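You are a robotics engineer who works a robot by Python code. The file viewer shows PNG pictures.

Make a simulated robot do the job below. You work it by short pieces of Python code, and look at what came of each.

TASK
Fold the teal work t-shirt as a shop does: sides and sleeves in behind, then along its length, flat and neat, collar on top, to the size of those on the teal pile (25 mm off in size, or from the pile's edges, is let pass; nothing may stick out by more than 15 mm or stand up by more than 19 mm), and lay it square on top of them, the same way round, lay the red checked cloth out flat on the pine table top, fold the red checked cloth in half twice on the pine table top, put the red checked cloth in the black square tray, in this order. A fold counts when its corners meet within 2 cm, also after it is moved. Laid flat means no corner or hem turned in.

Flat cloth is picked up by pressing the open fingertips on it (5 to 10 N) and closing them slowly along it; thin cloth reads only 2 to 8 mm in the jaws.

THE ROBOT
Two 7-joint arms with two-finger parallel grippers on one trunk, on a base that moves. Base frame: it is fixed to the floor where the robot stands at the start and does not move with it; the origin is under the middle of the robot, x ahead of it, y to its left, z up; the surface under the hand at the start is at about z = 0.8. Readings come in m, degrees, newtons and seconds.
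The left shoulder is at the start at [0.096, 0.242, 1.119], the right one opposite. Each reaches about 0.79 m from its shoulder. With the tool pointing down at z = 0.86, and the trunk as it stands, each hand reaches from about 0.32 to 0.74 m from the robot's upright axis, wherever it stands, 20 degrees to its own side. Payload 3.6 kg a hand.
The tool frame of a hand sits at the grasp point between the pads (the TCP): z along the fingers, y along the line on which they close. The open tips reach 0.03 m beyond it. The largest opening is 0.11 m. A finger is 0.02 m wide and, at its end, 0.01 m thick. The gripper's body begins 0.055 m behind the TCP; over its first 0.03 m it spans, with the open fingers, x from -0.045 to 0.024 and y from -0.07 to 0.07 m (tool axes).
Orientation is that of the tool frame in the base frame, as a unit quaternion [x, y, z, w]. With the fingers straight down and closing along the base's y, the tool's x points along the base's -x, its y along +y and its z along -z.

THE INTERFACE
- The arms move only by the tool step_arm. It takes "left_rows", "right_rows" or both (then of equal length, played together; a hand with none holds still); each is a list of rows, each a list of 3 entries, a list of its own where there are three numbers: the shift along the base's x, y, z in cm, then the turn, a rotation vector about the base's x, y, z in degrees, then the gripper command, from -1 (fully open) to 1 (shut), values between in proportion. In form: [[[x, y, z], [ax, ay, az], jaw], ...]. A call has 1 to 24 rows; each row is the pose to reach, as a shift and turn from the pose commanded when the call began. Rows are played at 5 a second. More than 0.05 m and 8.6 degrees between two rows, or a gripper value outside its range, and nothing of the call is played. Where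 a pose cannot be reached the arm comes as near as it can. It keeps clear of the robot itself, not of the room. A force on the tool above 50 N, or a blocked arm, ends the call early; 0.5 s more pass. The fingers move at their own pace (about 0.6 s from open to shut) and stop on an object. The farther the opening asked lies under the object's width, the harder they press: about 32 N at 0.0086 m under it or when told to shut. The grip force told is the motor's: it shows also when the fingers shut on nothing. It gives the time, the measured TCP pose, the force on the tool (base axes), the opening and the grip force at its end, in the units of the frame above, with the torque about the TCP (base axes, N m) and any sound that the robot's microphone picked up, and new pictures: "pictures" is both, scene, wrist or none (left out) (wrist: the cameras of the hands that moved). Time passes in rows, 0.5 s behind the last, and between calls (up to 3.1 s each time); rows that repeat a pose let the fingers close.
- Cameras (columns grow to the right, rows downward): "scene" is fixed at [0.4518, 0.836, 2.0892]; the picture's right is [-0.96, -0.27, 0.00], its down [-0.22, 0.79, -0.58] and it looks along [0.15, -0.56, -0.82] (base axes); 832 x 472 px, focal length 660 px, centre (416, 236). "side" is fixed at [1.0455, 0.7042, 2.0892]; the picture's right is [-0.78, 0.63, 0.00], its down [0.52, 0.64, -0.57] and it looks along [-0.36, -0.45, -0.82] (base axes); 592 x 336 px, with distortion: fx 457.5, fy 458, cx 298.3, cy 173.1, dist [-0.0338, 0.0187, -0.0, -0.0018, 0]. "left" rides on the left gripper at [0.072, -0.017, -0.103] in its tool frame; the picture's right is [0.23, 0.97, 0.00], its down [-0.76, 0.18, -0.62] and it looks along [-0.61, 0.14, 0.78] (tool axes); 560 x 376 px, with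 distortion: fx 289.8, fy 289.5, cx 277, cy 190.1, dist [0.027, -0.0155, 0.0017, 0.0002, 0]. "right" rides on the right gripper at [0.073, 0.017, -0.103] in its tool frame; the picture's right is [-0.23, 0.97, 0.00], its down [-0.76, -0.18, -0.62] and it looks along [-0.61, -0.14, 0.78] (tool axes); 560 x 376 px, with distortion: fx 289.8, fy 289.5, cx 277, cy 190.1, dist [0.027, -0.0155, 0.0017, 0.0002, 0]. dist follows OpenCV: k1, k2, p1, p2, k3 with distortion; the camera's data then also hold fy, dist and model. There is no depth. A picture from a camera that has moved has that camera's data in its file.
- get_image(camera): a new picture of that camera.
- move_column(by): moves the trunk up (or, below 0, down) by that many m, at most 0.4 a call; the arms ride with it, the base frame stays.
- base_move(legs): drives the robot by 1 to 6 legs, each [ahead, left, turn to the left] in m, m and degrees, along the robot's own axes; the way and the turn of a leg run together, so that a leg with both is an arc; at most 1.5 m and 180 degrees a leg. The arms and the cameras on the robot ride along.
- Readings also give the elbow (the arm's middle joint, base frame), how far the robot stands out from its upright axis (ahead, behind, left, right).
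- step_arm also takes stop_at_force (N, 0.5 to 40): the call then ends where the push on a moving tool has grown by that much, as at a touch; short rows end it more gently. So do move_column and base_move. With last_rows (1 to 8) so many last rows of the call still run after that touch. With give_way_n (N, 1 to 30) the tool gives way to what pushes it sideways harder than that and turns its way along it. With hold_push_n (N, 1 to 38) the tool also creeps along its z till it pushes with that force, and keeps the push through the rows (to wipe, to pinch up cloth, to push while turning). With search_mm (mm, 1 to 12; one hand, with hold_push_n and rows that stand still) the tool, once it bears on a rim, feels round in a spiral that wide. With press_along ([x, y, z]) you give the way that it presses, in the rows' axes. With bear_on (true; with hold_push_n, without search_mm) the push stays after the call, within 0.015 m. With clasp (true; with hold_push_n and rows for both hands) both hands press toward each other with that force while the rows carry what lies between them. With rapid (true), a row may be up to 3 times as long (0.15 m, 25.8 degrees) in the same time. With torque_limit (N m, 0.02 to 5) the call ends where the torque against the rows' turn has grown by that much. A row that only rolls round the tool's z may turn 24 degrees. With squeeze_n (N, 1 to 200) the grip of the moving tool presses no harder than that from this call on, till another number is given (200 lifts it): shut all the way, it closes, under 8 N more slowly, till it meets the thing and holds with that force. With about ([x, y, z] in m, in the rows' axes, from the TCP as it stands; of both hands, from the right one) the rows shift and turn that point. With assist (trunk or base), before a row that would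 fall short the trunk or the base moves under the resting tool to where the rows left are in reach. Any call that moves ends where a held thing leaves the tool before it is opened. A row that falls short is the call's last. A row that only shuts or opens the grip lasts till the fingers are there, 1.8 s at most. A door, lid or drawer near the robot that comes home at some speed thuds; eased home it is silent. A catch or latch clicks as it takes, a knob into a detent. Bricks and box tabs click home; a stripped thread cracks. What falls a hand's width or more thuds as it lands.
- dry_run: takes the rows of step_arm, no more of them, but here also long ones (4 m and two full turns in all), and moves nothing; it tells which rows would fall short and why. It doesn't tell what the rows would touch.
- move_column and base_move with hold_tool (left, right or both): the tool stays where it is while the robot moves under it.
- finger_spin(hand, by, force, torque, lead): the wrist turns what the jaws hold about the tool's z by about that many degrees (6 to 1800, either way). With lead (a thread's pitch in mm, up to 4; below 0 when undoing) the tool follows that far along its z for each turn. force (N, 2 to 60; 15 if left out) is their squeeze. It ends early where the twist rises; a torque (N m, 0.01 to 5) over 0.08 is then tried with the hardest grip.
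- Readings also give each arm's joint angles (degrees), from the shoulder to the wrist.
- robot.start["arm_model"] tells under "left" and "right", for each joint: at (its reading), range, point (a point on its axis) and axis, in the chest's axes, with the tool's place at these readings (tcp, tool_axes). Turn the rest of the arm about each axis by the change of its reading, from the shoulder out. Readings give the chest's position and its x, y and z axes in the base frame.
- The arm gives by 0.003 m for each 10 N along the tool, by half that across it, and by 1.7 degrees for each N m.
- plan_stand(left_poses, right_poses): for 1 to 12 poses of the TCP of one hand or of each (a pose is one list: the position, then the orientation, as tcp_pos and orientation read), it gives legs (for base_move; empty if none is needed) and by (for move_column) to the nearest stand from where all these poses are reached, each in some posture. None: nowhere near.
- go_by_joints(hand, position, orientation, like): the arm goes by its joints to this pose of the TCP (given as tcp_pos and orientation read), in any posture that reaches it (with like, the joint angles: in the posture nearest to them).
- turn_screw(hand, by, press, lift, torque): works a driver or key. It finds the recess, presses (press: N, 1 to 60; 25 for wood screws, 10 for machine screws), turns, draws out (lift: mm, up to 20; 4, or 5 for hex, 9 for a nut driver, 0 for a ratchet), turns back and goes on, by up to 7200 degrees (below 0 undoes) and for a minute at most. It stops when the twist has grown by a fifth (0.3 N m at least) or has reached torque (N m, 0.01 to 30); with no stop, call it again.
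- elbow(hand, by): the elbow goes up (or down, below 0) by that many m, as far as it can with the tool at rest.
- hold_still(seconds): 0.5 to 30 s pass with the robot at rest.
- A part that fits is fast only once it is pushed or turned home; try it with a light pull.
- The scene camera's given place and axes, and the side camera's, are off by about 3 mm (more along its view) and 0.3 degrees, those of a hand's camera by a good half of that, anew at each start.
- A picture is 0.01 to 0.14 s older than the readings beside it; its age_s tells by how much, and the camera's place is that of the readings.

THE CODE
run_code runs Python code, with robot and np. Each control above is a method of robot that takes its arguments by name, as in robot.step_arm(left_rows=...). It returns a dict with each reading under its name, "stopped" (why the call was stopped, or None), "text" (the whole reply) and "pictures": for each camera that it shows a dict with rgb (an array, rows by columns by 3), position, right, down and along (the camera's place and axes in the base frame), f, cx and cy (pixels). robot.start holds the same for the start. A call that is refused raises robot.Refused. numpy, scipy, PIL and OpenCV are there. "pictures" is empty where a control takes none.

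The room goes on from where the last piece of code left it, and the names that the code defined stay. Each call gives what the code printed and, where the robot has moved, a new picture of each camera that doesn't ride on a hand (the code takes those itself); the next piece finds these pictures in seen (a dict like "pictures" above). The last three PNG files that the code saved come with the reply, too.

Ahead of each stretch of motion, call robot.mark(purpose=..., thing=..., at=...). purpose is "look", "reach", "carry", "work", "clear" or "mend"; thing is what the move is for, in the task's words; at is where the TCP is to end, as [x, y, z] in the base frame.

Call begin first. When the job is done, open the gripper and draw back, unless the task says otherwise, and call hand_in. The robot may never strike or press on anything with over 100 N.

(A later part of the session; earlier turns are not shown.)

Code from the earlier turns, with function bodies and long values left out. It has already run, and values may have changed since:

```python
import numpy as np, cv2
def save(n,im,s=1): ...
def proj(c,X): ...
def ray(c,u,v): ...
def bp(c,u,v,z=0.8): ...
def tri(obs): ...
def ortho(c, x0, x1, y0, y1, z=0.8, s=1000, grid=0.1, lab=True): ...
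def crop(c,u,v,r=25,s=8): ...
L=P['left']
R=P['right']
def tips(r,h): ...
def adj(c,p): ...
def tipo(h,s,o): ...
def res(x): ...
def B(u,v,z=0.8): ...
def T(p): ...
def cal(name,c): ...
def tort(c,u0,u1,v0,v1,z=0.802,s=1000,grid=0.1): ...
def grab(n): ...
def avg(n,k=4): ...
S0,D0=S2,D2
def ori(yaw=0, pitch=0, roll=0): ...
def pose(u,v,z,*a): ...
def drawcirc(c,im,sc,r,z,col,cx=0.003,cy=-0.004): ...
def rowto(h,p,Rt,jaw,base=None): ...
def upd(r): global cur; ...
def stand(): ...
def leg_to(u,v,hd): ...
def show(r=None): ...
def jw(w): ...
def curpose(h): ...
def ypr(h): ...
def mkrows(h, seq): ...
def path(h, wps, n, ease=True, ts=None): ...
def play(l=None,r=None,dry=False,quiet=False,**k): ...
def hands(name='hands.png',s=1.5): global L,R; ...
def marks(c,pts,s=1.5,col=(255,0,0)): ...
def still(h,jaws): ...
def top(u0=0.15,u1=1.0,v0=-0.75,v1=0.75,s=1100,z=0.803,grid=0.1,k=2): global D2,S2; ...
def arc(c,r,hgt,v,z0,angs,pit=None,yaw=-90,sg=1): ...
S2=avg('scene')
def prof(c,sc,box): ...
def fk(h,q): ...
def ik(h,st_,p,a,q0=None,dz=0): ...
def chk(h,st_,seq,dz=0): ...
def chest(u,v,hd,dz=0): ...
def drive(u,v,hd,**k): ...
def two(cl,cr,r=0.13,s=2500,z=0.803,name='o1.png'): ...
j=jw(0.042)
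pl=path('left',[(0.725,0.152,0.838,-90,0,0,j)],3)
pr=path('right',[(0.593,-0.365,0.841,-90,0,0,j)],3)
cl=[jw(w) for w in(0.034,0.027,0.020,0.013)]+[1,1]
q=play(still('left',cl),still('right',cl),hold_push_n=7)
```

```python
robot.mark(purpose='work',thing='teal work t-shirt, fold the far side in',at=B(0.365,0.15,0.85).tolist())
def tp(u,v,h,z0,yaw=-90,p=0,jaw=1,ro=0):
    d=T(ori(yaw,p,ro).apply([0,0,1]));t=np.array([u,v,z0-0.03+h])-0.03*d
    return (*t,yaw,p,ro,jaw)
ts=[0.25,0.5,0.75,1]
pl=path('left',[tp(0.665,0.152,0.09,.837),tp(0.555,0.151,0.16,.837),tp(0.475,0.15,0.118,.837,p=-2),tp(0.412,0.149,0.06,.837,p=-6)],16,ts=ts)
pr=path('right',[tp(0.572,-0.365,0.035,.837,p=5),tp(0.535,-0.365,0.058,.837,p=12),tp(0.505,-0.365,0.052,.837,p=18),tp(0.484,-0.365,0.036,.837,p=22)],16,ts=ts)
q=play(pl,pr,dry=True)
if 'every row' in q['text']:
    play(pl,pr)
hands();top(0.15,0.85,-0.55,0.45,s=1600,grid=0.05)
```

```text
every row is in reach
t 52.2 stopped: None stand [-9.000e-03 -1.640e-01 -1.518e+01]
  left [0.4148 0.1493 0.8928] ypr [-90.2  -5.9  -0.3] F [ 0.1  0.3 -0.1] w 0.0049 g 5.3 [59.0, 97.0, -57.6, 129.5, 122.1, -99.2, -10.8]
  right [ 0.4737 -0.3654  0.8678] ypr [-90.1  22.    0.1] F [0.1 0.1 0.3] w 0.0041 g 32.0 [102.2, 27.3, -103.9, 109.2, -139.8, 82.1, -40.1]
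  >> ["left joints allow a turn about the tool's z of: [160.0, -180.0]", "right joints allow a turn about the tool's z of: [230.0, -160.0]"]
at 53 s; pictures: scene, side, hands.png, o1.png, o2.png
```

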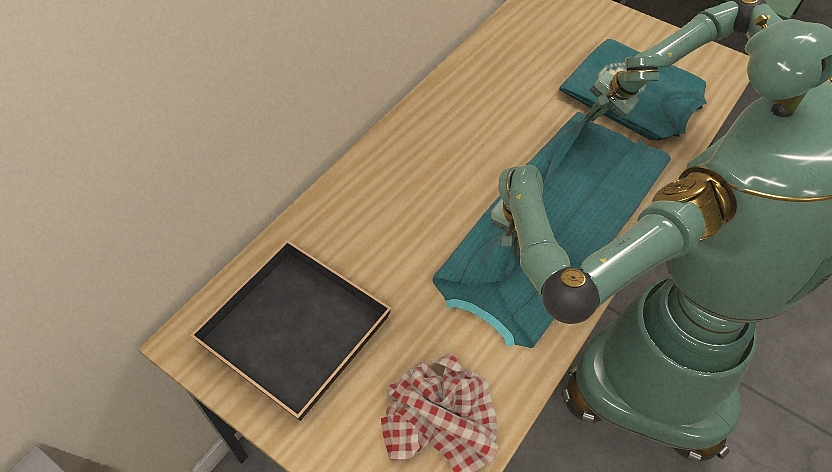

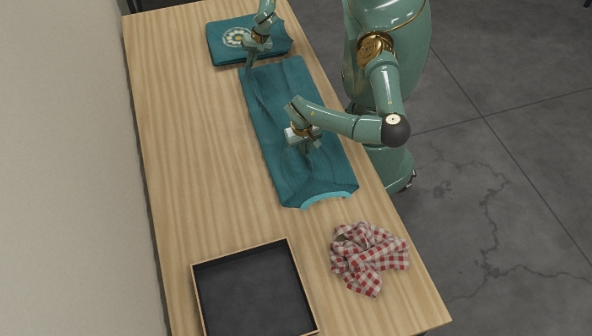

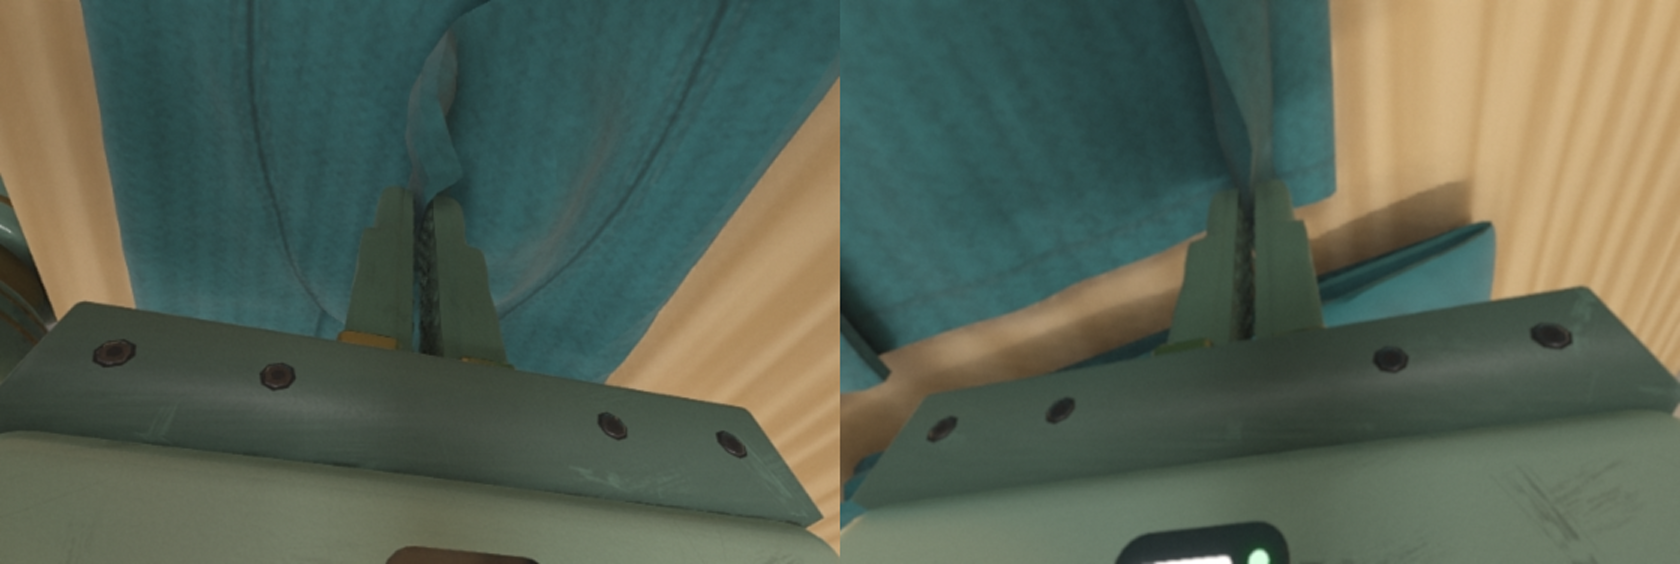

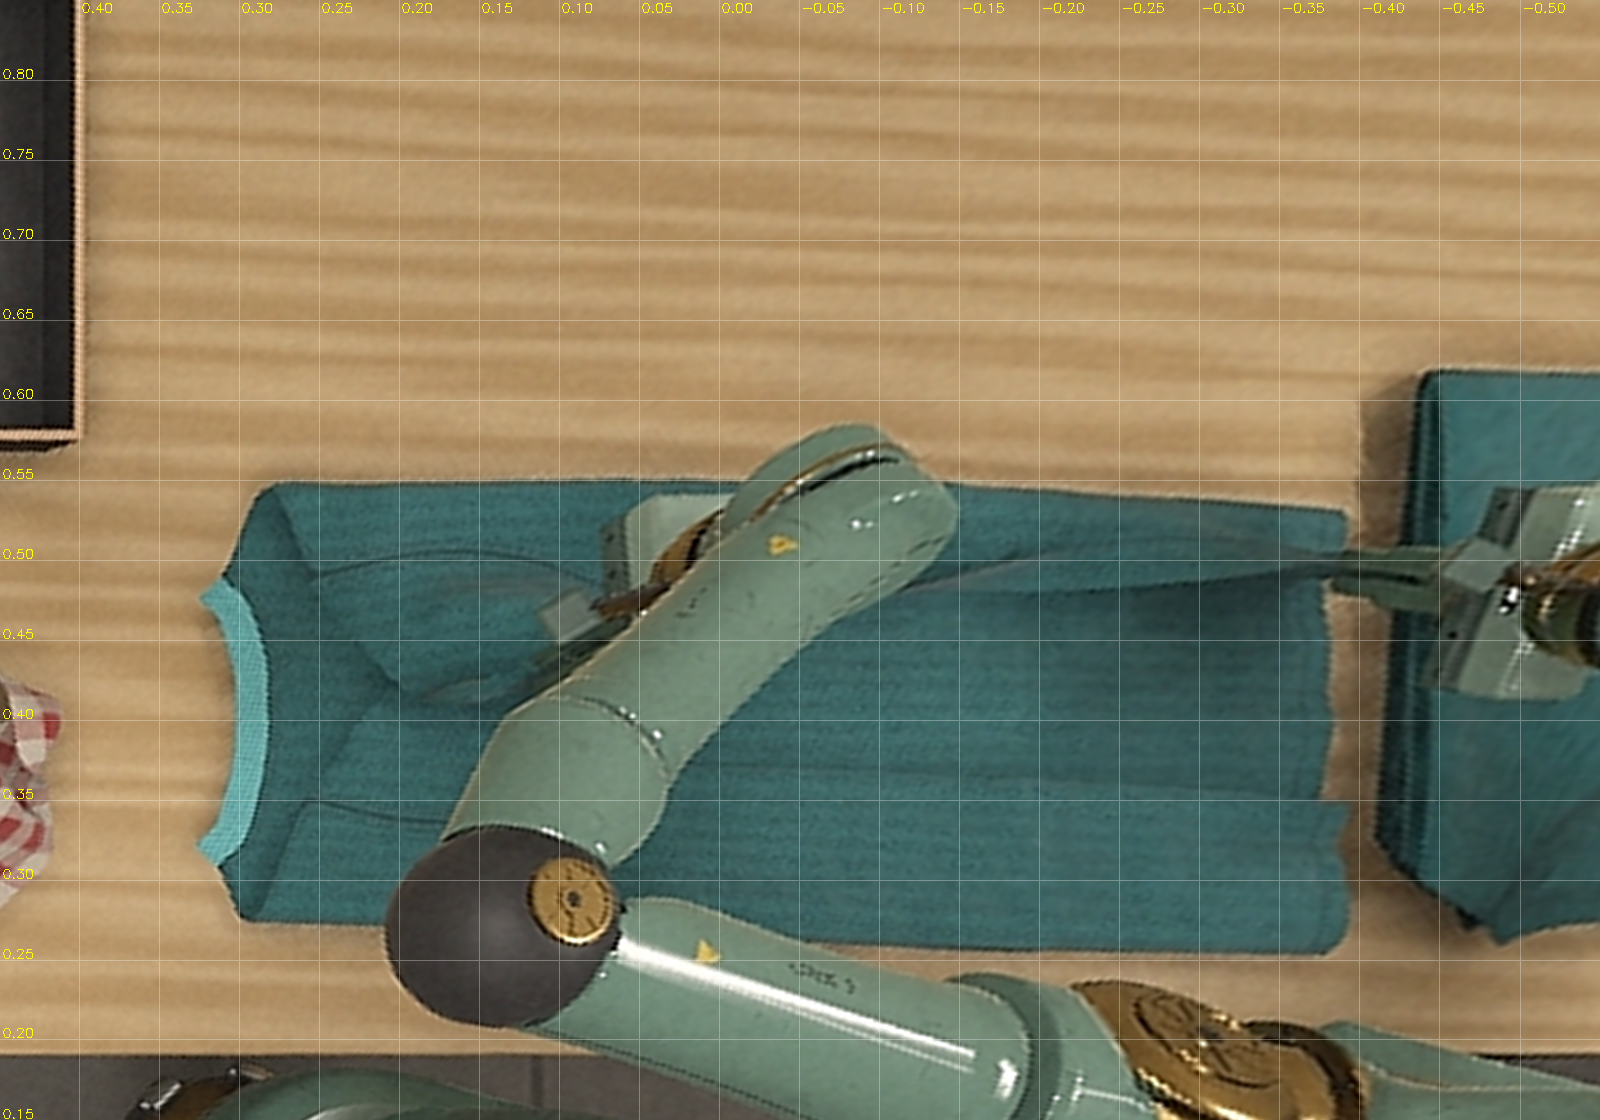

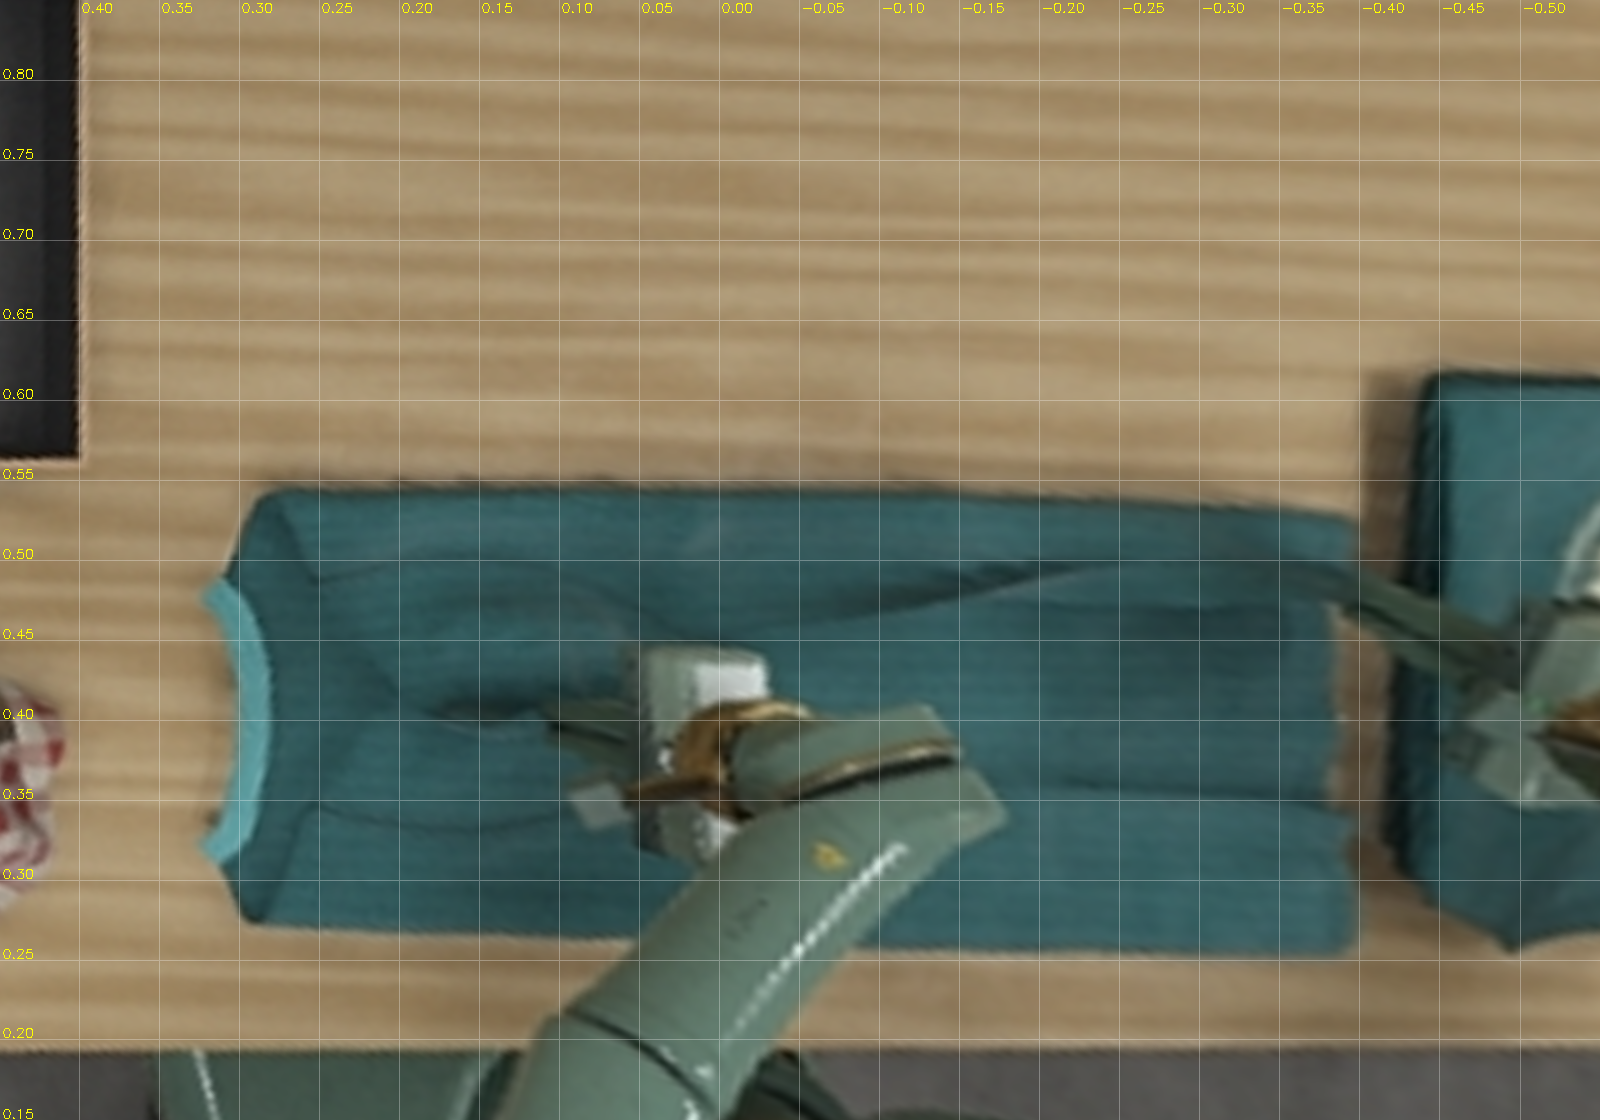

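```python
pl=path('left',[tp(0.385,0.148,0.038,.835,p=-9),tp(0.361,0.147,0.022,.835,p=-12)],5)
pr=path('right',[tp(0.467,-0.364,0.013,.835,p=25)],5)
q=play(pl,pr,dry=True)
if 'every row' in q['text']:
    play(pl,pr,quiet=True)
    robot.mark(purpose='clear',thing='teal work t-shirt, far side',at=B(0.36,0.147,0.90).tolist())
    j=jw(0.046)
    pl=path('left',[tp(0.350,0.147,0.025,.835,p=-15,jaw=j),tp(0.342,0.147,0.07,.835,p=-18,jaw=j)],6,ts=[0.4,1],ease=False)
    pr=path('right',[tp(0.452,-0.364,0.021,.835,p=22,jaw=j),tp(0.435,-0.364,0.07,.835,p=8,jaw=j)],6,ts=[0.4,1],ease=False)
    pl=[(p,a,j) for p,a,_ in pl];pr=[(p,a,j) for p,a,_ in pr]
    q=play(pl,pr,dry=True)
    if 'every row' in q['text']: play(pl,pr)
hands();top(0.15,0.85,-0.55,0.45,s=1600,grid=0.05)
```

```text
every row is in reach
  >> ["left joints allow a turn about the tool's z of: [160.0, -180.0]", "right joints allow a turn about the tool's z of: [220.0, -180.0]"]
every row is in reach
t 55.8 stopped: None stand [-9.000e-03 -1.640e-01 -1.518e+01]
  left [0.3516 0.1473 0.9037] ypr [-90.  -17.9  -0.2] F [0.1 0.  0.1] w 0.0459 g 0.0 [55.0, 101.7, -55.6, 134.9, 134.5, -104.7, -7.6]
  right [ 0.4305 -0.3643  0.9048] ypr [-89.8   8.4  -0.2] F [0.  0.2 0.3] w 0.0463 g 0.0 [108.1, 27.6, -101.6, 110.4, -123.3, 91.8, -49.3]
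  >> ["left joints allow a turn about the tool's z of: [170.0, -230.0]", "right joints allow a turn about the tool's z of: [250.0, -130.0]"]
at 56 s; pictures: scene, side, hands.png, o1.png, o2.png
```

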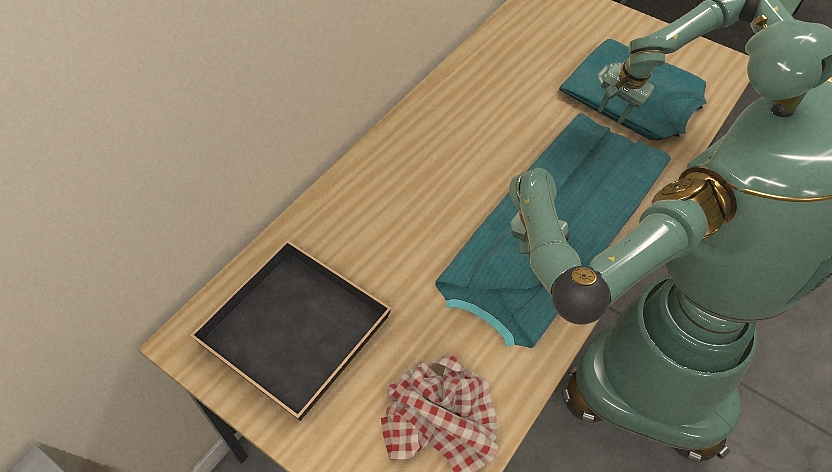

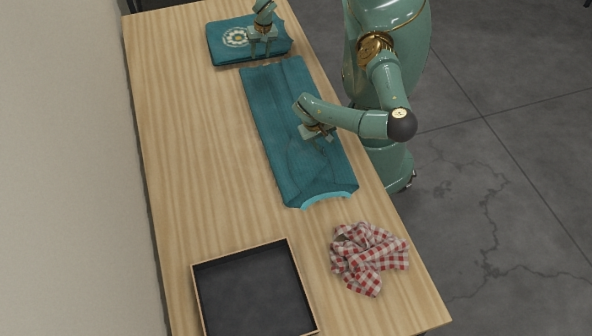

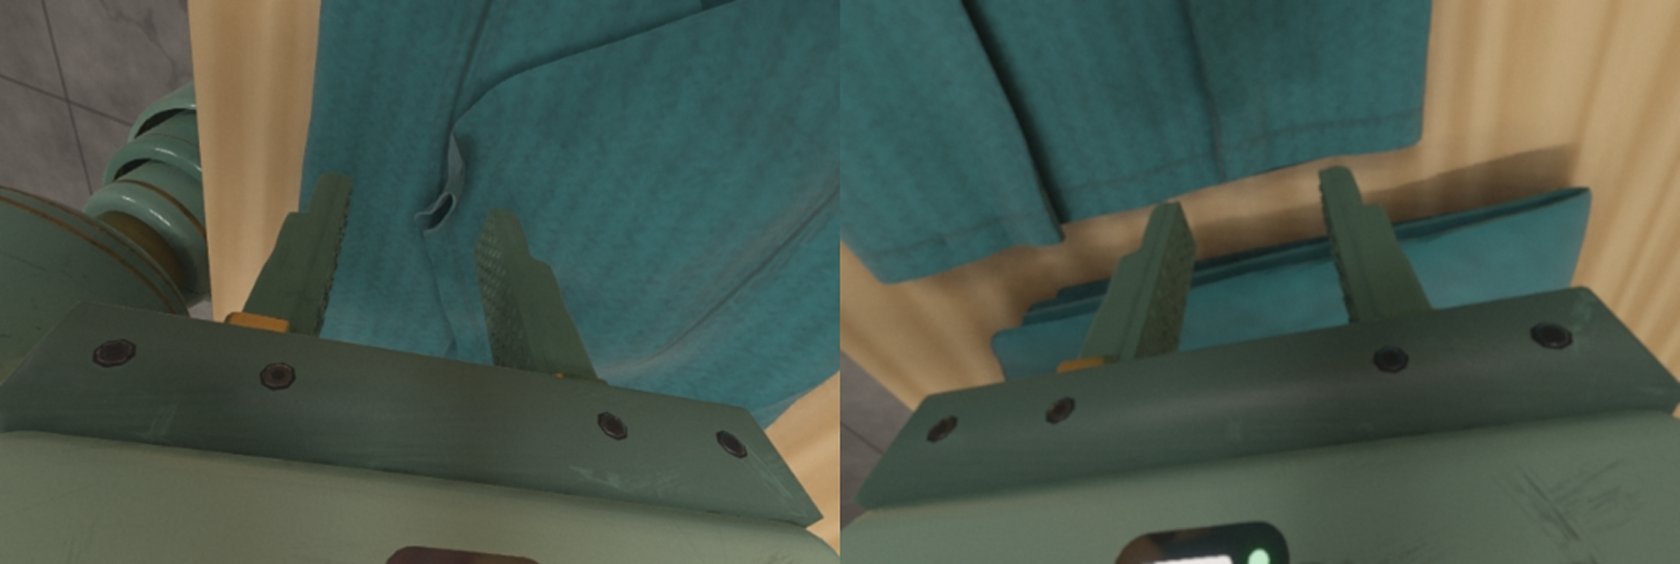

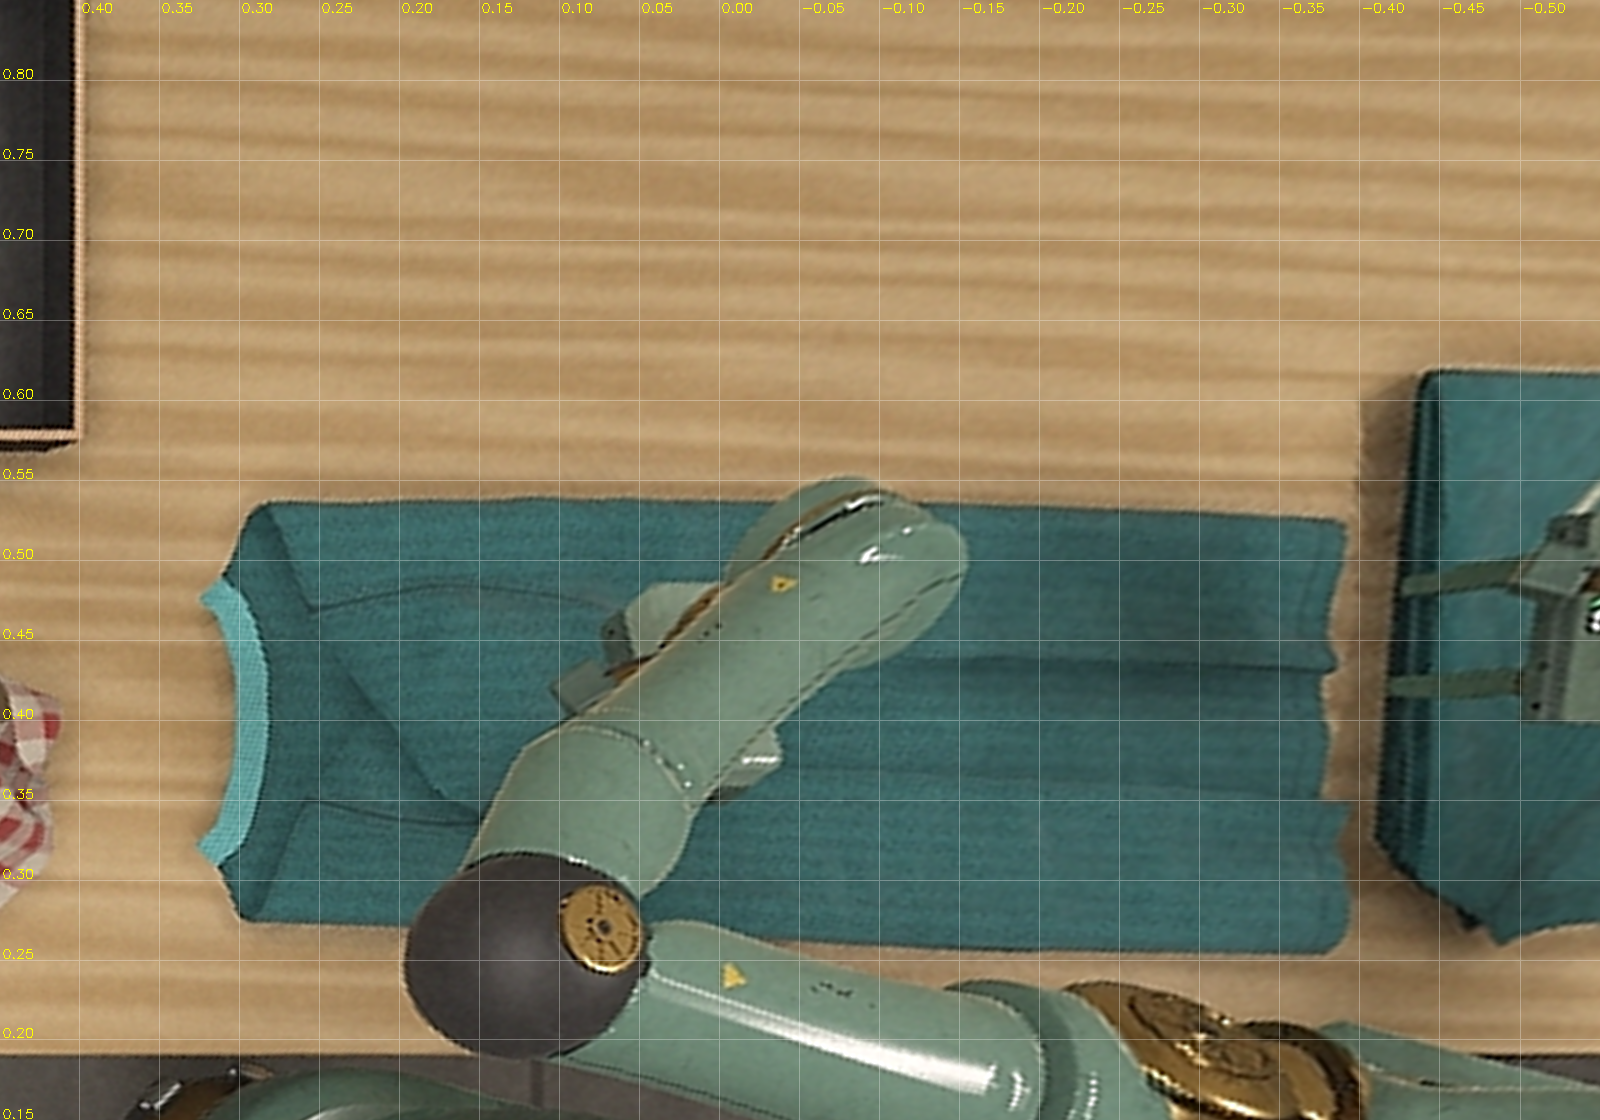

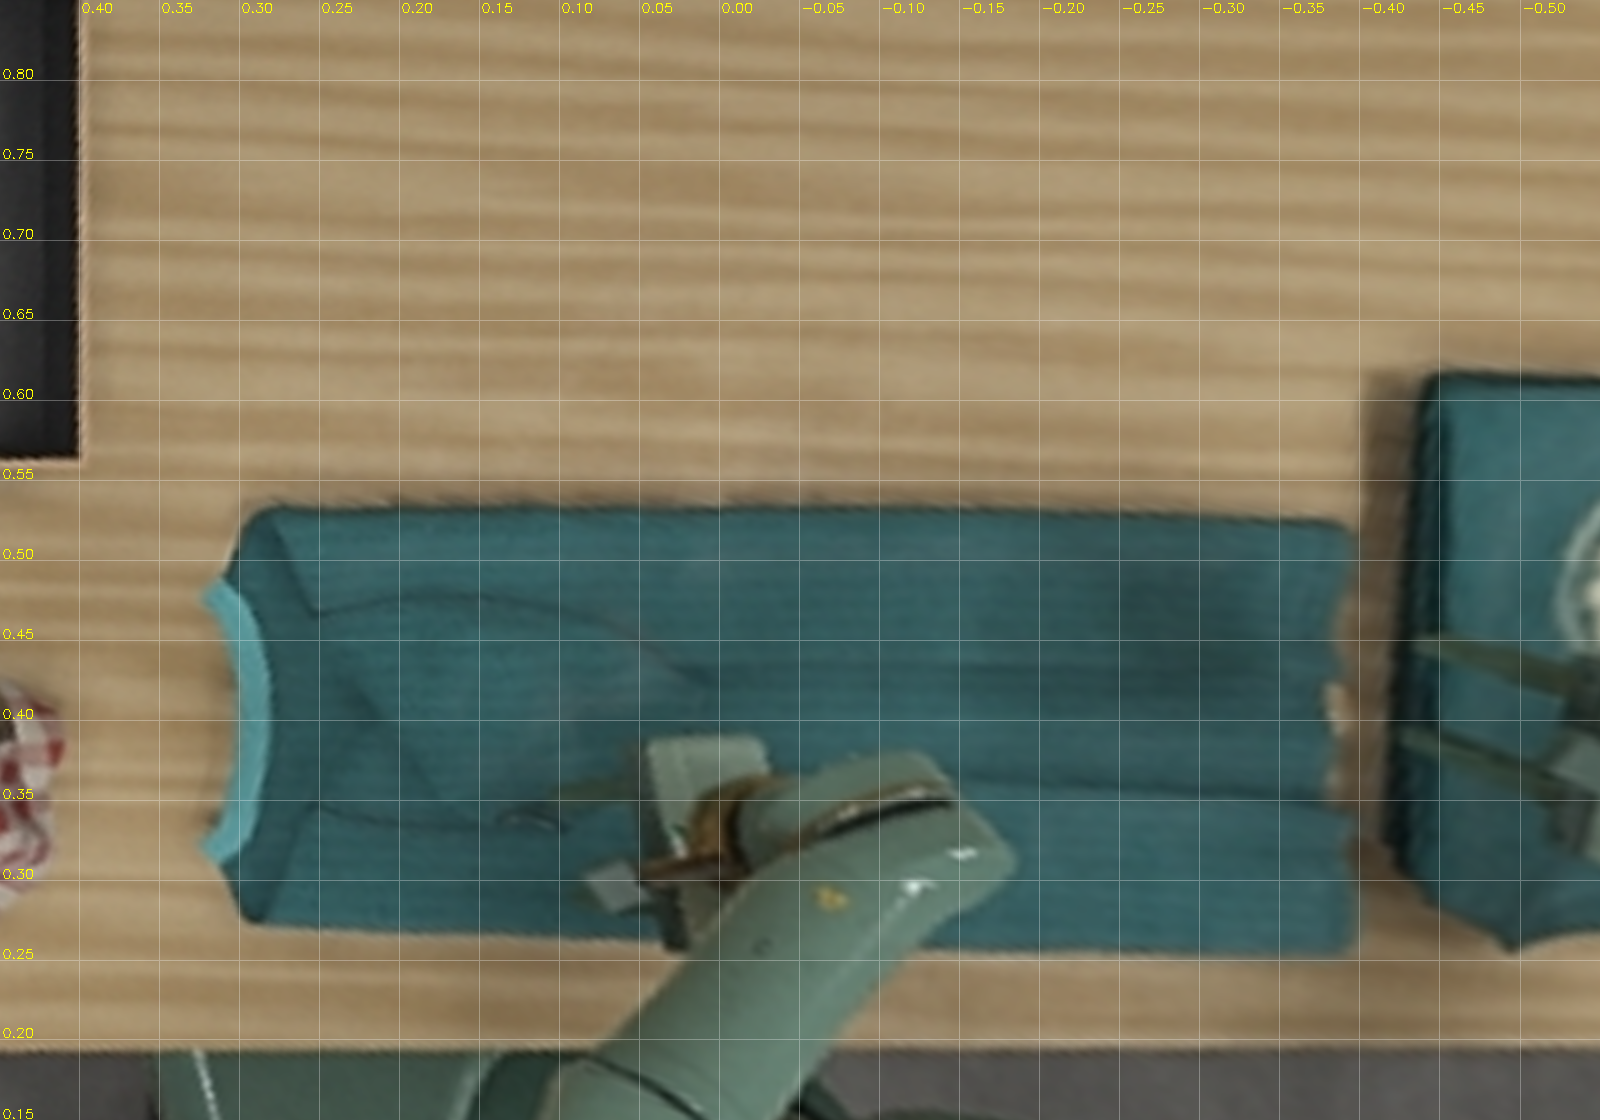

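```python
D2=avg('side',6)
a=cv2.resize(L['rgb'][60:190,240:370],None,fx=7,fy=7,interpolation=cv2.INTER_CUBIC)
u,v=proj(D2,B(0.337,0.12,0.803));print(u,v)
b=crop(D2,u,v,r=22,s=20)
save('c.png',np.hstack([np.clip(a[:900]*1.5,0,255).astype(np.uint8),np.clip(b*1.6,0,255).astype(np.uint8)]))
for z in(0.81,0.82,0.83,0.84): print(z,T(bp(L,447/1.5,197/1.5,z)).round(3),T(bp(L,420/1.5,215/1.5,z)).round(3),T(bp(L,453/1.5,135/1.5,z)).round(3),T(bp(D2,u,v,z)).round(3))
```

```text
323.4341463666155 152.05905716298884
0.81 [0.344 0.126 0.81 ] [0.333 0.111 0.81 ] [0.338 0.156 0.81 ] [0.339 0.125 0.81 ]
0.82 [0.345 0.131 0.82 ] [0.335 0.117 0.82 ] [0.339 0.159 0.82 ] [0.342 0.132 0.82 ]
0.83 [0.346 0.135 0.83 ] [0.336 0.122 0.83 ] [0.341 0.162 0.83 ] [0.345 0.139 0.83 ]
0.84 [0.347 0.14  0.84 ] [0.338 0.128 0.84 ] [0.342 0.165 0.84 ] [0.348 0.146 0.84 ]
at 56 s; pictures: c.png
```

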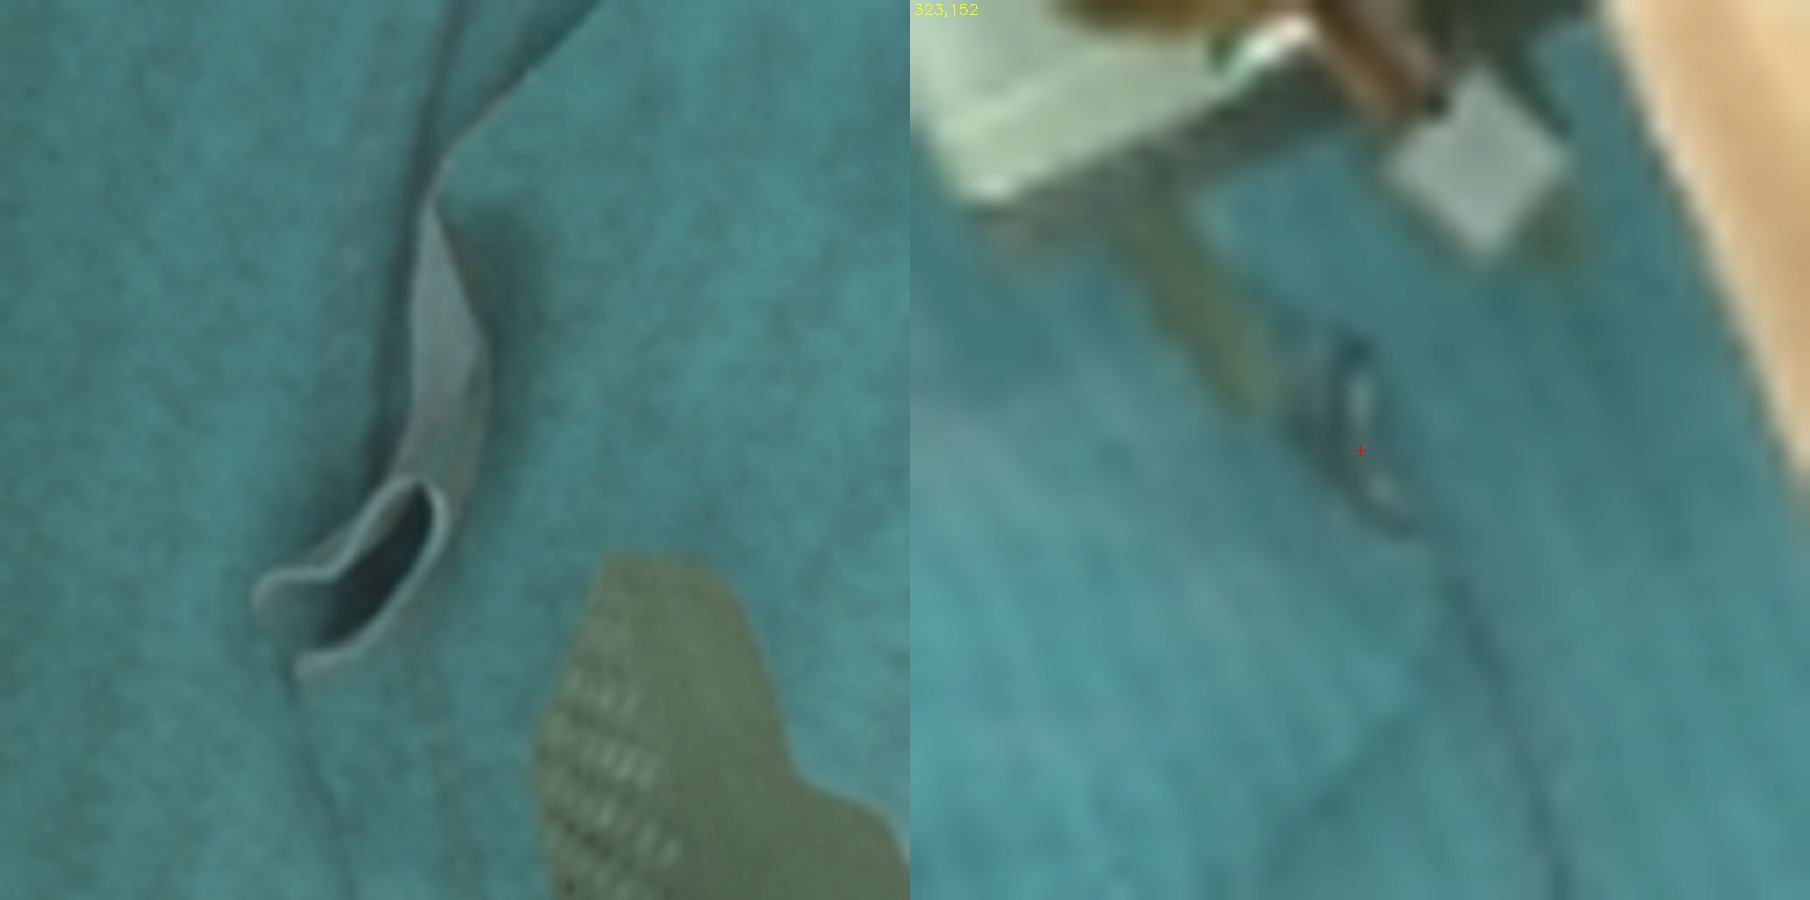

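```python
robot.mark(purpose='mend',thing='teal work t-shirt, smooth the sleeve tip',at=B(0.29,0.138,0.86).tolist())
pl=path('left',[tp(0.340,0.139,0.034,.835,p=-26,jaw=j),tp(0.31,0.138,0.030,.835,p=-32,jaw=j),tp(0.272,0.138,0.031,.835,p=-38,jaw=j),tp(0.268,0.138,0.07,.835,p=-38,jaw=j)],12,ts=[0.3,0.5,0.75,1])
q=play(pl,None,dry=True)
if 'every row' in q['text']: play(pl,None)
hands()
```

```text
every row is in reach
t 58.7 stopped: None stand [-9.000e-03 -1.640e-01 -1.518e+01]
  left [0.286  0.1373 0.8984] ypr [-89.8 -38.1   0.2] F [-0.2 -0.1  0. ] w 0.0459 g 0.0 [53.8, 98.1, -61.4, 135.5, 149.9, -116.7, 1.7]
  right [ 0.4307 -0.3646  0.9044] ypr [-89.8   8.3  -0.3] F [-0.1  0.2  0.3] w 0.0463 g 0.0 [108.0, 27.6, -101.6, 110.4, -123.5, 91.8, -49.2]
  >> ["left joints allow a turn about the tool's z of: [180.0, -230.0]"]
at 59 s; pictures: scene, side, hands.png
```

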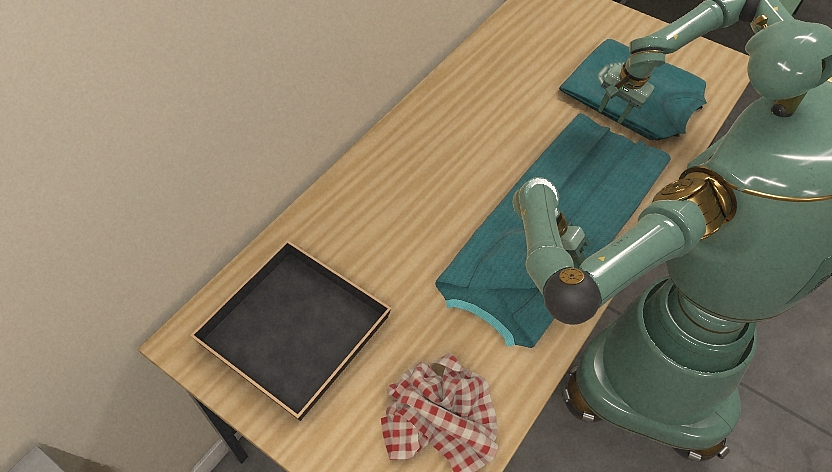

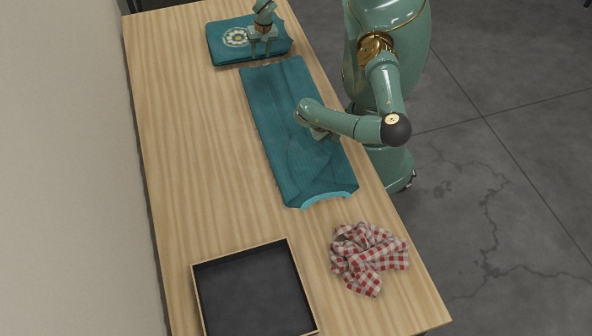

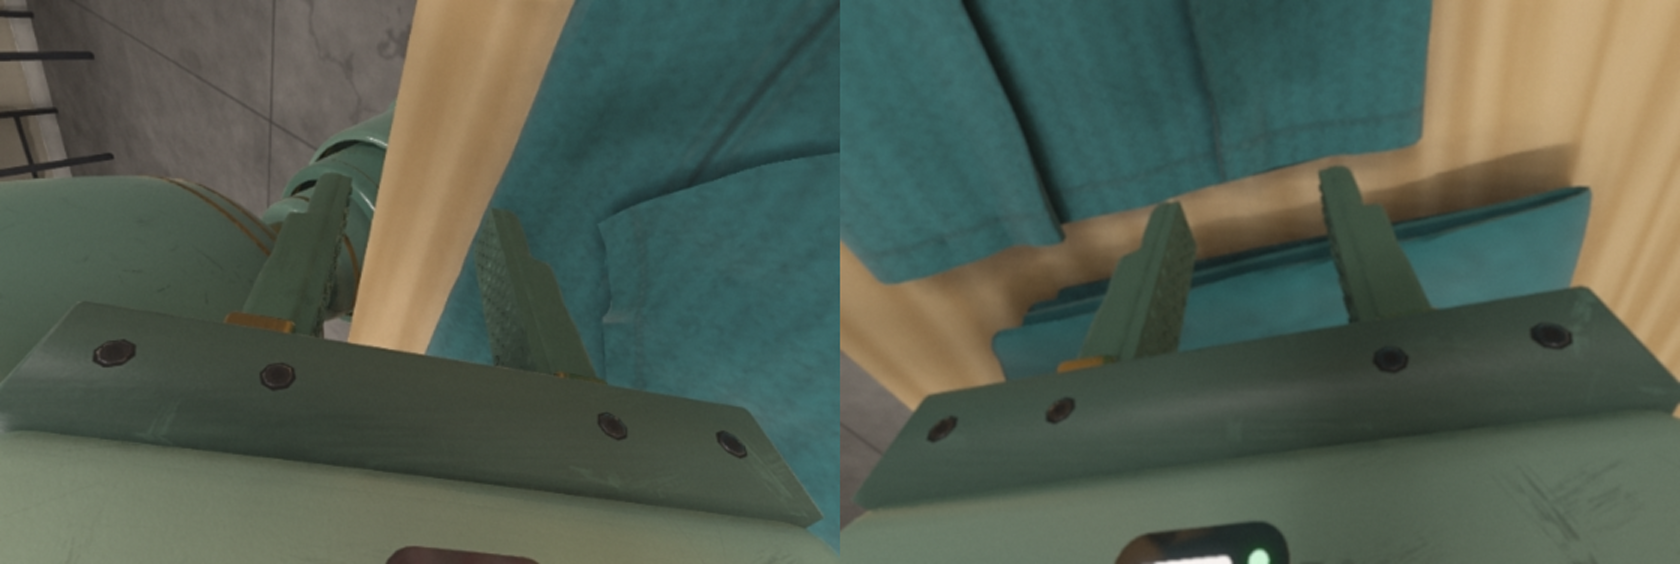

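```python
s0=np.array([*stand()[:2],0])
for px in[(566,400),(585,420),(700,460),(730,455),(742,410),(582,340)]:
    print(px,(T(bp(S2,*px,0.08))-s0).round(3),np.linalg.norm((T(bp(S2,*px,0.08))-s0)[:2]).round(3))
# table legs: left far leg in scene picture
print('leg foot',T(bp(S0,242,461,0)).round(3))
for z in(0.7,0.5,0.3):print(T(bp(S0,757,53,z)).round(3),T(bp(S0,772,21,z)).round(3))
for hd in(50,58):
    st1=(-0.03,-0.56,hd);st2=(-0.03,-0.16,hd)
    print(hd)
    chk('left',st1,[((0.291,-0.347,0.836),(0,0,0)),((0.295,-0.19,1.03),(0,0,0)),((0.295,-0.10,1.06),(0,0,0))])
    chk('right',st1,[((0.486,-0.347,0.836),(0,0,0)),((0.49,-0.19,1.03),(0,0,0)),((0.49,-0.10,1.06),(0,0,0))])
    chk('left',st2,[((0.305,0.05,1.03),(0,0,0)),((0.305,0.25,0.836),(0,0,0)),((0.305,0.23,0.85),(0,0,-20)),((0.305,0.10,1.2),(0,0,0)),((0.305,0.10,1.2),(0,0,35))])
    chk('right',st2,[((0.5,0.05,1.03),(0,0,0)),((0.5,0.25,0.836),(0,0,0)),((0.5,0.23,0.85),(0,0,-20)),((0.5,0.10,1.2),(0,0,0)),((0.5,0.10,1.2),(0,0,35))])
```

```text
(566, 400) [0.191 0.194 0.08 ] 0.273
(585, 420) [0.112 0.217 0.08 ] 0.244
(700, 460) [-0.226  0.124  0.08 ] 0.257
(730, 455) [-0.293  0.056  0.08 ] 0.299
(742, 410) [-0.273 -0.102  0.08 ] 0.291
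(582, 340) [ 0.248 -0.022  0.08 ] 0.249
leg foot [0.907 0.763 0.   ]
[ 0.223 -1.071  0.7  ] [ 0.238 -1.261  0.7  ]
[ 0.237 -1.362  0.5  ] [ 0.255 -1.578  0.5  ]
[ 0.252 -1.652  0.3  ] [ 0.272 -1.896  0.3  ]
50
   left (0.291, -0.347, 0.836) (0, 0, 0) [  81.   -6.  -87.   93.  109. -118.   87.] 0.0 0.0
   left (0.295, -0.19, 1.03) (0, 0, 0) [ 106.    8.  -77.   85.  141. -131.   76.] 0.0 0.0
   left (0.295, -0.1, 1.06) (0, 0, 0) [ 108.   11.  -74.   70.  143. -139.   64.] 0.0 0.0
   right (0.486, -0.347, 0.836) (0, 0, 0) [ 106.   50. -112.  105. -117.   84.  -99.] 0.0 0.0
   right (0.49, -0.19, 1.03) (0, 0, 0) [ 122.   21. -107.   64. -104.  109. -125.] 0.0 0.0
   right (0.49, -0.1, 1.06) (0, 0, 0) [ 117.   -8. -108.   11. -109.  119. -152.] 9.6 3.5
   left (0.305, 0.05, 1.03) (0, 0, 0) [ 118.   -8.  -86.   88.  142. -112.   84.] 0.0 0.0
   left (0.305, 0.25, 0.836) (0, 0, 0) [  93.    9.  -94.   78.  113. -100.   50.] 0.0 0.0
   left (0.305, 0.23, 0.85) (0, 0, -20) [  89.   11.  -86.   71.  128. -101.   40.] 0.0 0.0
   left (0.305, 0.1, 1.2) (0, 0, 0) [ 130.   -5.  -73.   72.  161. -135.   86.] 6.0 5.3
   left (0.305, 0.1, 1.2) (0, 0, 35) [ 152.  -15.  -95.   73.  161. -135.   81.] 1.9 1.7
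   right (0.5, 0.05, 1.03) (0, 0, 0) [ 129.   51. -107.  102. -109.  111. -117.] 0.0 0.0
   right (0.5, 0.25, 0.836) (0, 0, 0) [  98.   11. -105.   44. -109.   91. -124.] 0.0 0.0
   right (0.5, 0.23, 0.85) (0, 0, -20) [  96.   -7. -114.   11. -115.  118. -152.] 6.2 2.3
   right (0.5, 0.1, 1.2) (0, 0, 0) [ 142.   33. -105.   71. -113.  137. -144.] 0.0 0.0
   right (0.5, 0.1, 1.2) (0, 0, 35) [ 129.   55.  -81.   98. -105.  100. -112.] 0.0 0.0
58
   left (0.291, -0.347, 0.836) (0, 0, 0) [  80.  -16.  -88.   84.  107. -117.   79.] 0.0 0.0
   left (0.295, -0.19, 1.03) (0, 0, 0) [ 106.   -5.  -75.   73.  138. -132.   69.] 0.0 0.0
   left (0.295, -0.1, 1.06) (0, 0, 0) [ 108.   -4.  -71.   55.  138. -139.   55.] 0.0 0.0
   right (0.486, -0.347, 0.836) (0, 0, 0) [ 107.   64. -114.  113. -120.   85.  -97.] 0.0 0.0
   right (0.49, -0.19, 1.03) (0, 0, 0) [ 124.   36. -108.   77. -107.  109. -119.] 0.0 0.0
   right (0.49, -0.1, 1.06) (0, 0, 0) [ 121.   12. -111.   35. -105.  118. -140.] 0.0 0.0
   left (0.305, 0.05, 1.03) (0, 0, 0) [ 118.  -18.  -85.   79.  142. -114.   78.] 0.0 0.0
   left (0.305, 0.25, 0.836) (0, 0, 0) [ 93.  -4. -94.  64. 114. -99.  42.] 0.0 0.0
   left (0.305, 0.23, 0.85) (0, 0, -20) [  89.   -4.  -86.   56.  129. -104.   33.] 0.0 0.0
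   left (0.305, 0.1, 1.2) (0, 0, 0) [ 129.  -18.  -67.   59.  161. -144.   84.] 4.3 4.0
   left (0.305, 0.1, 1.2) (0, 0, 35) [ 151.  -20.  -90.   69.  155. -131.   74.] 11.4 4.0
   right (0.5, 0.05, 1.03) (0, 0, 0) [ 132.   65. -108.  110. -114.  116. -118.] 0.0 0.0
   right (0.5, 0.25, 0.836) (0, 0, 0) [  99.   28. -103.   62. -113.   90. -115.] 0.0 0.0
   right (0.5, 0.23, 0.85) (0, 0, -20) [ 101.   15. -115.   42. -112.  114. -135.] 0.0 0.0
   right (0.5, 0.1, 1.2) (0, 0, 0) [ 150.   45. -112.   81. -112.  138. -140.] 0.0 0.0
   right (0.5, 0.1, 1.2) (0, 0, 35) [ 143.   67.  -95.  104. -102.   99. -111.] 0.0 0.0
at 59 s; pictures: none, as the robot has not moved
```

```python
robot.mark(purpose='reach',thing='teal work t-shirt, hem',at=B(0.291,-0.347,0.836).tolist())
lg=leg_to(-0.02,-0.555,52);print(lg)
# where the axis passes on that arc
x,y,h=stand()
for s in np.linspace(0,1,6):
    dh=lg[2]*s;a=np.radians(h+dh/2);k=np.sinc(np.radians(dh/2)/np.pi)*s
    print(round(x+k*(np.cos(a)*lg[0]-np.sin(a)*lg[1]),3),round(y+k*(np.sin(a)*lg[0]+np.cos(a)*lg[1]),3),round(h+dh))
```

```text
[-0.14192220582956375, -0.3898238345317871, 67.18]
-0.009 -0.164 -15
-0.049 -0.236 -2
-0.07 -0.316 12
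-0.072 -0.399 25
-0.055 -0.48 39
-0.02 -0.555 52
at 59 s; pictures: none, as the robot has not moved
```

```python
drive(-0.02,-0.555,52)
j=jw(0.05)
print(ypr('left'),ypr('right'))
pl=path('left',[(0.08,-0.235,0.94,-8,-5,-8,j),(0.291,-0.345,0.875,0,0,0,j)],16)
pr=path('right',[(0.43,-0.30,0.91,-5,0,0,j),(0.486,-0.345,0.875,0,0,0,j)],16)
q=play(pl,pr,dry=True)
```

```text
t 62.1 stopped: None stand [-2.600e-02 -5.550e-01  5.152e+01]
  left [-0.188  -0.1622  0.8982] ypr [-18.3 -14.2 -35.6] F [ 0.1 -0.3  0.5] w 0.0459 g 0.1 [53.7, 98.1, -61.3, 135.4, 150.0, -116.8, 1.6]
  right [ 0.3299 -0.2265  0.9042] ypr [-22.8   3.3   7.1] F [-0.1  0.1  0.2] w 0.0463 g 0.0 [108.0, 27.3, -101.6, 109.8, -122.9, 92.0, -49.7]
[-18.34681321 -14.22867286 -35.64732886] [-22.80414609   3.32534983   7.06084462]
every row is in reach
at 62 s; pictures: scene, side
```

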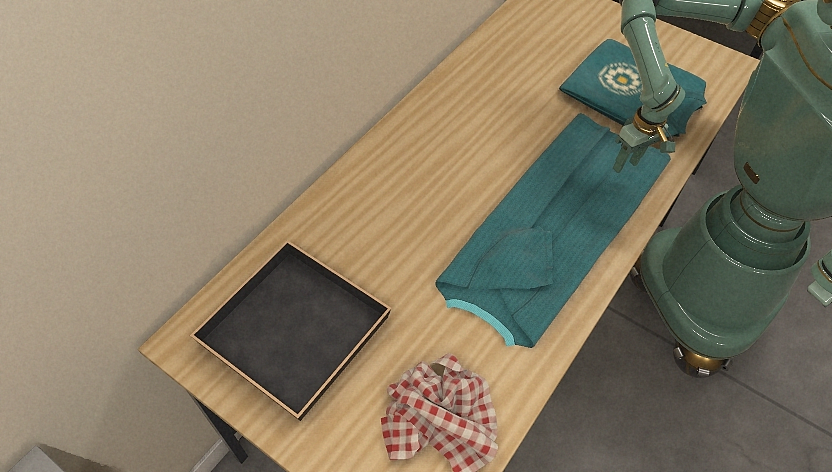

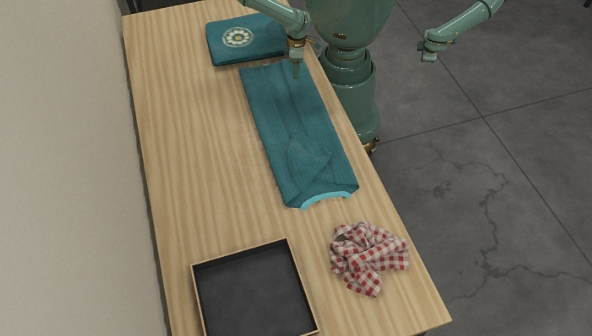

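```python
top(0.15,0.70,-0.75,0.40,s=1500,grid=0.05,k=4,z=0.806)
play(pl,pr)
hands();two((0.30,-0.36),(0.49,-0.36),z=0.806,name='o2.png')
```

```text
t 66.3 stopped: None stand [-2.700e-02 -5.550e-01  5.152e+01]
  left [ 0.2912 -0.3446  0.8745] ypr [ 0.  -0.1 -0. ] F [-0.3 -0.   0. ] w 0.0489 g 0.0 [80.7, -9.0, -81.5, 93.7, 115.4, -128.8, 93.5]
  right [ 0.4865 -0.3453  0.8746] ypr [ 0.3 -0.3 -0.1] F [-0.   0.3  0.2] w 0.0493 g 0.1 [111.8, 54.5, -112.5, 109.5, -115.2, 88.4, -101.0]
  >> ["left joints allow a turn about the tool's z of: [280.0, -120.0]", "right joints allow a turn about the tool's z of: [300.0, -70.0]"]
at 66 s; pictures: scene, side, o1.png, hands.png, o2.png
```

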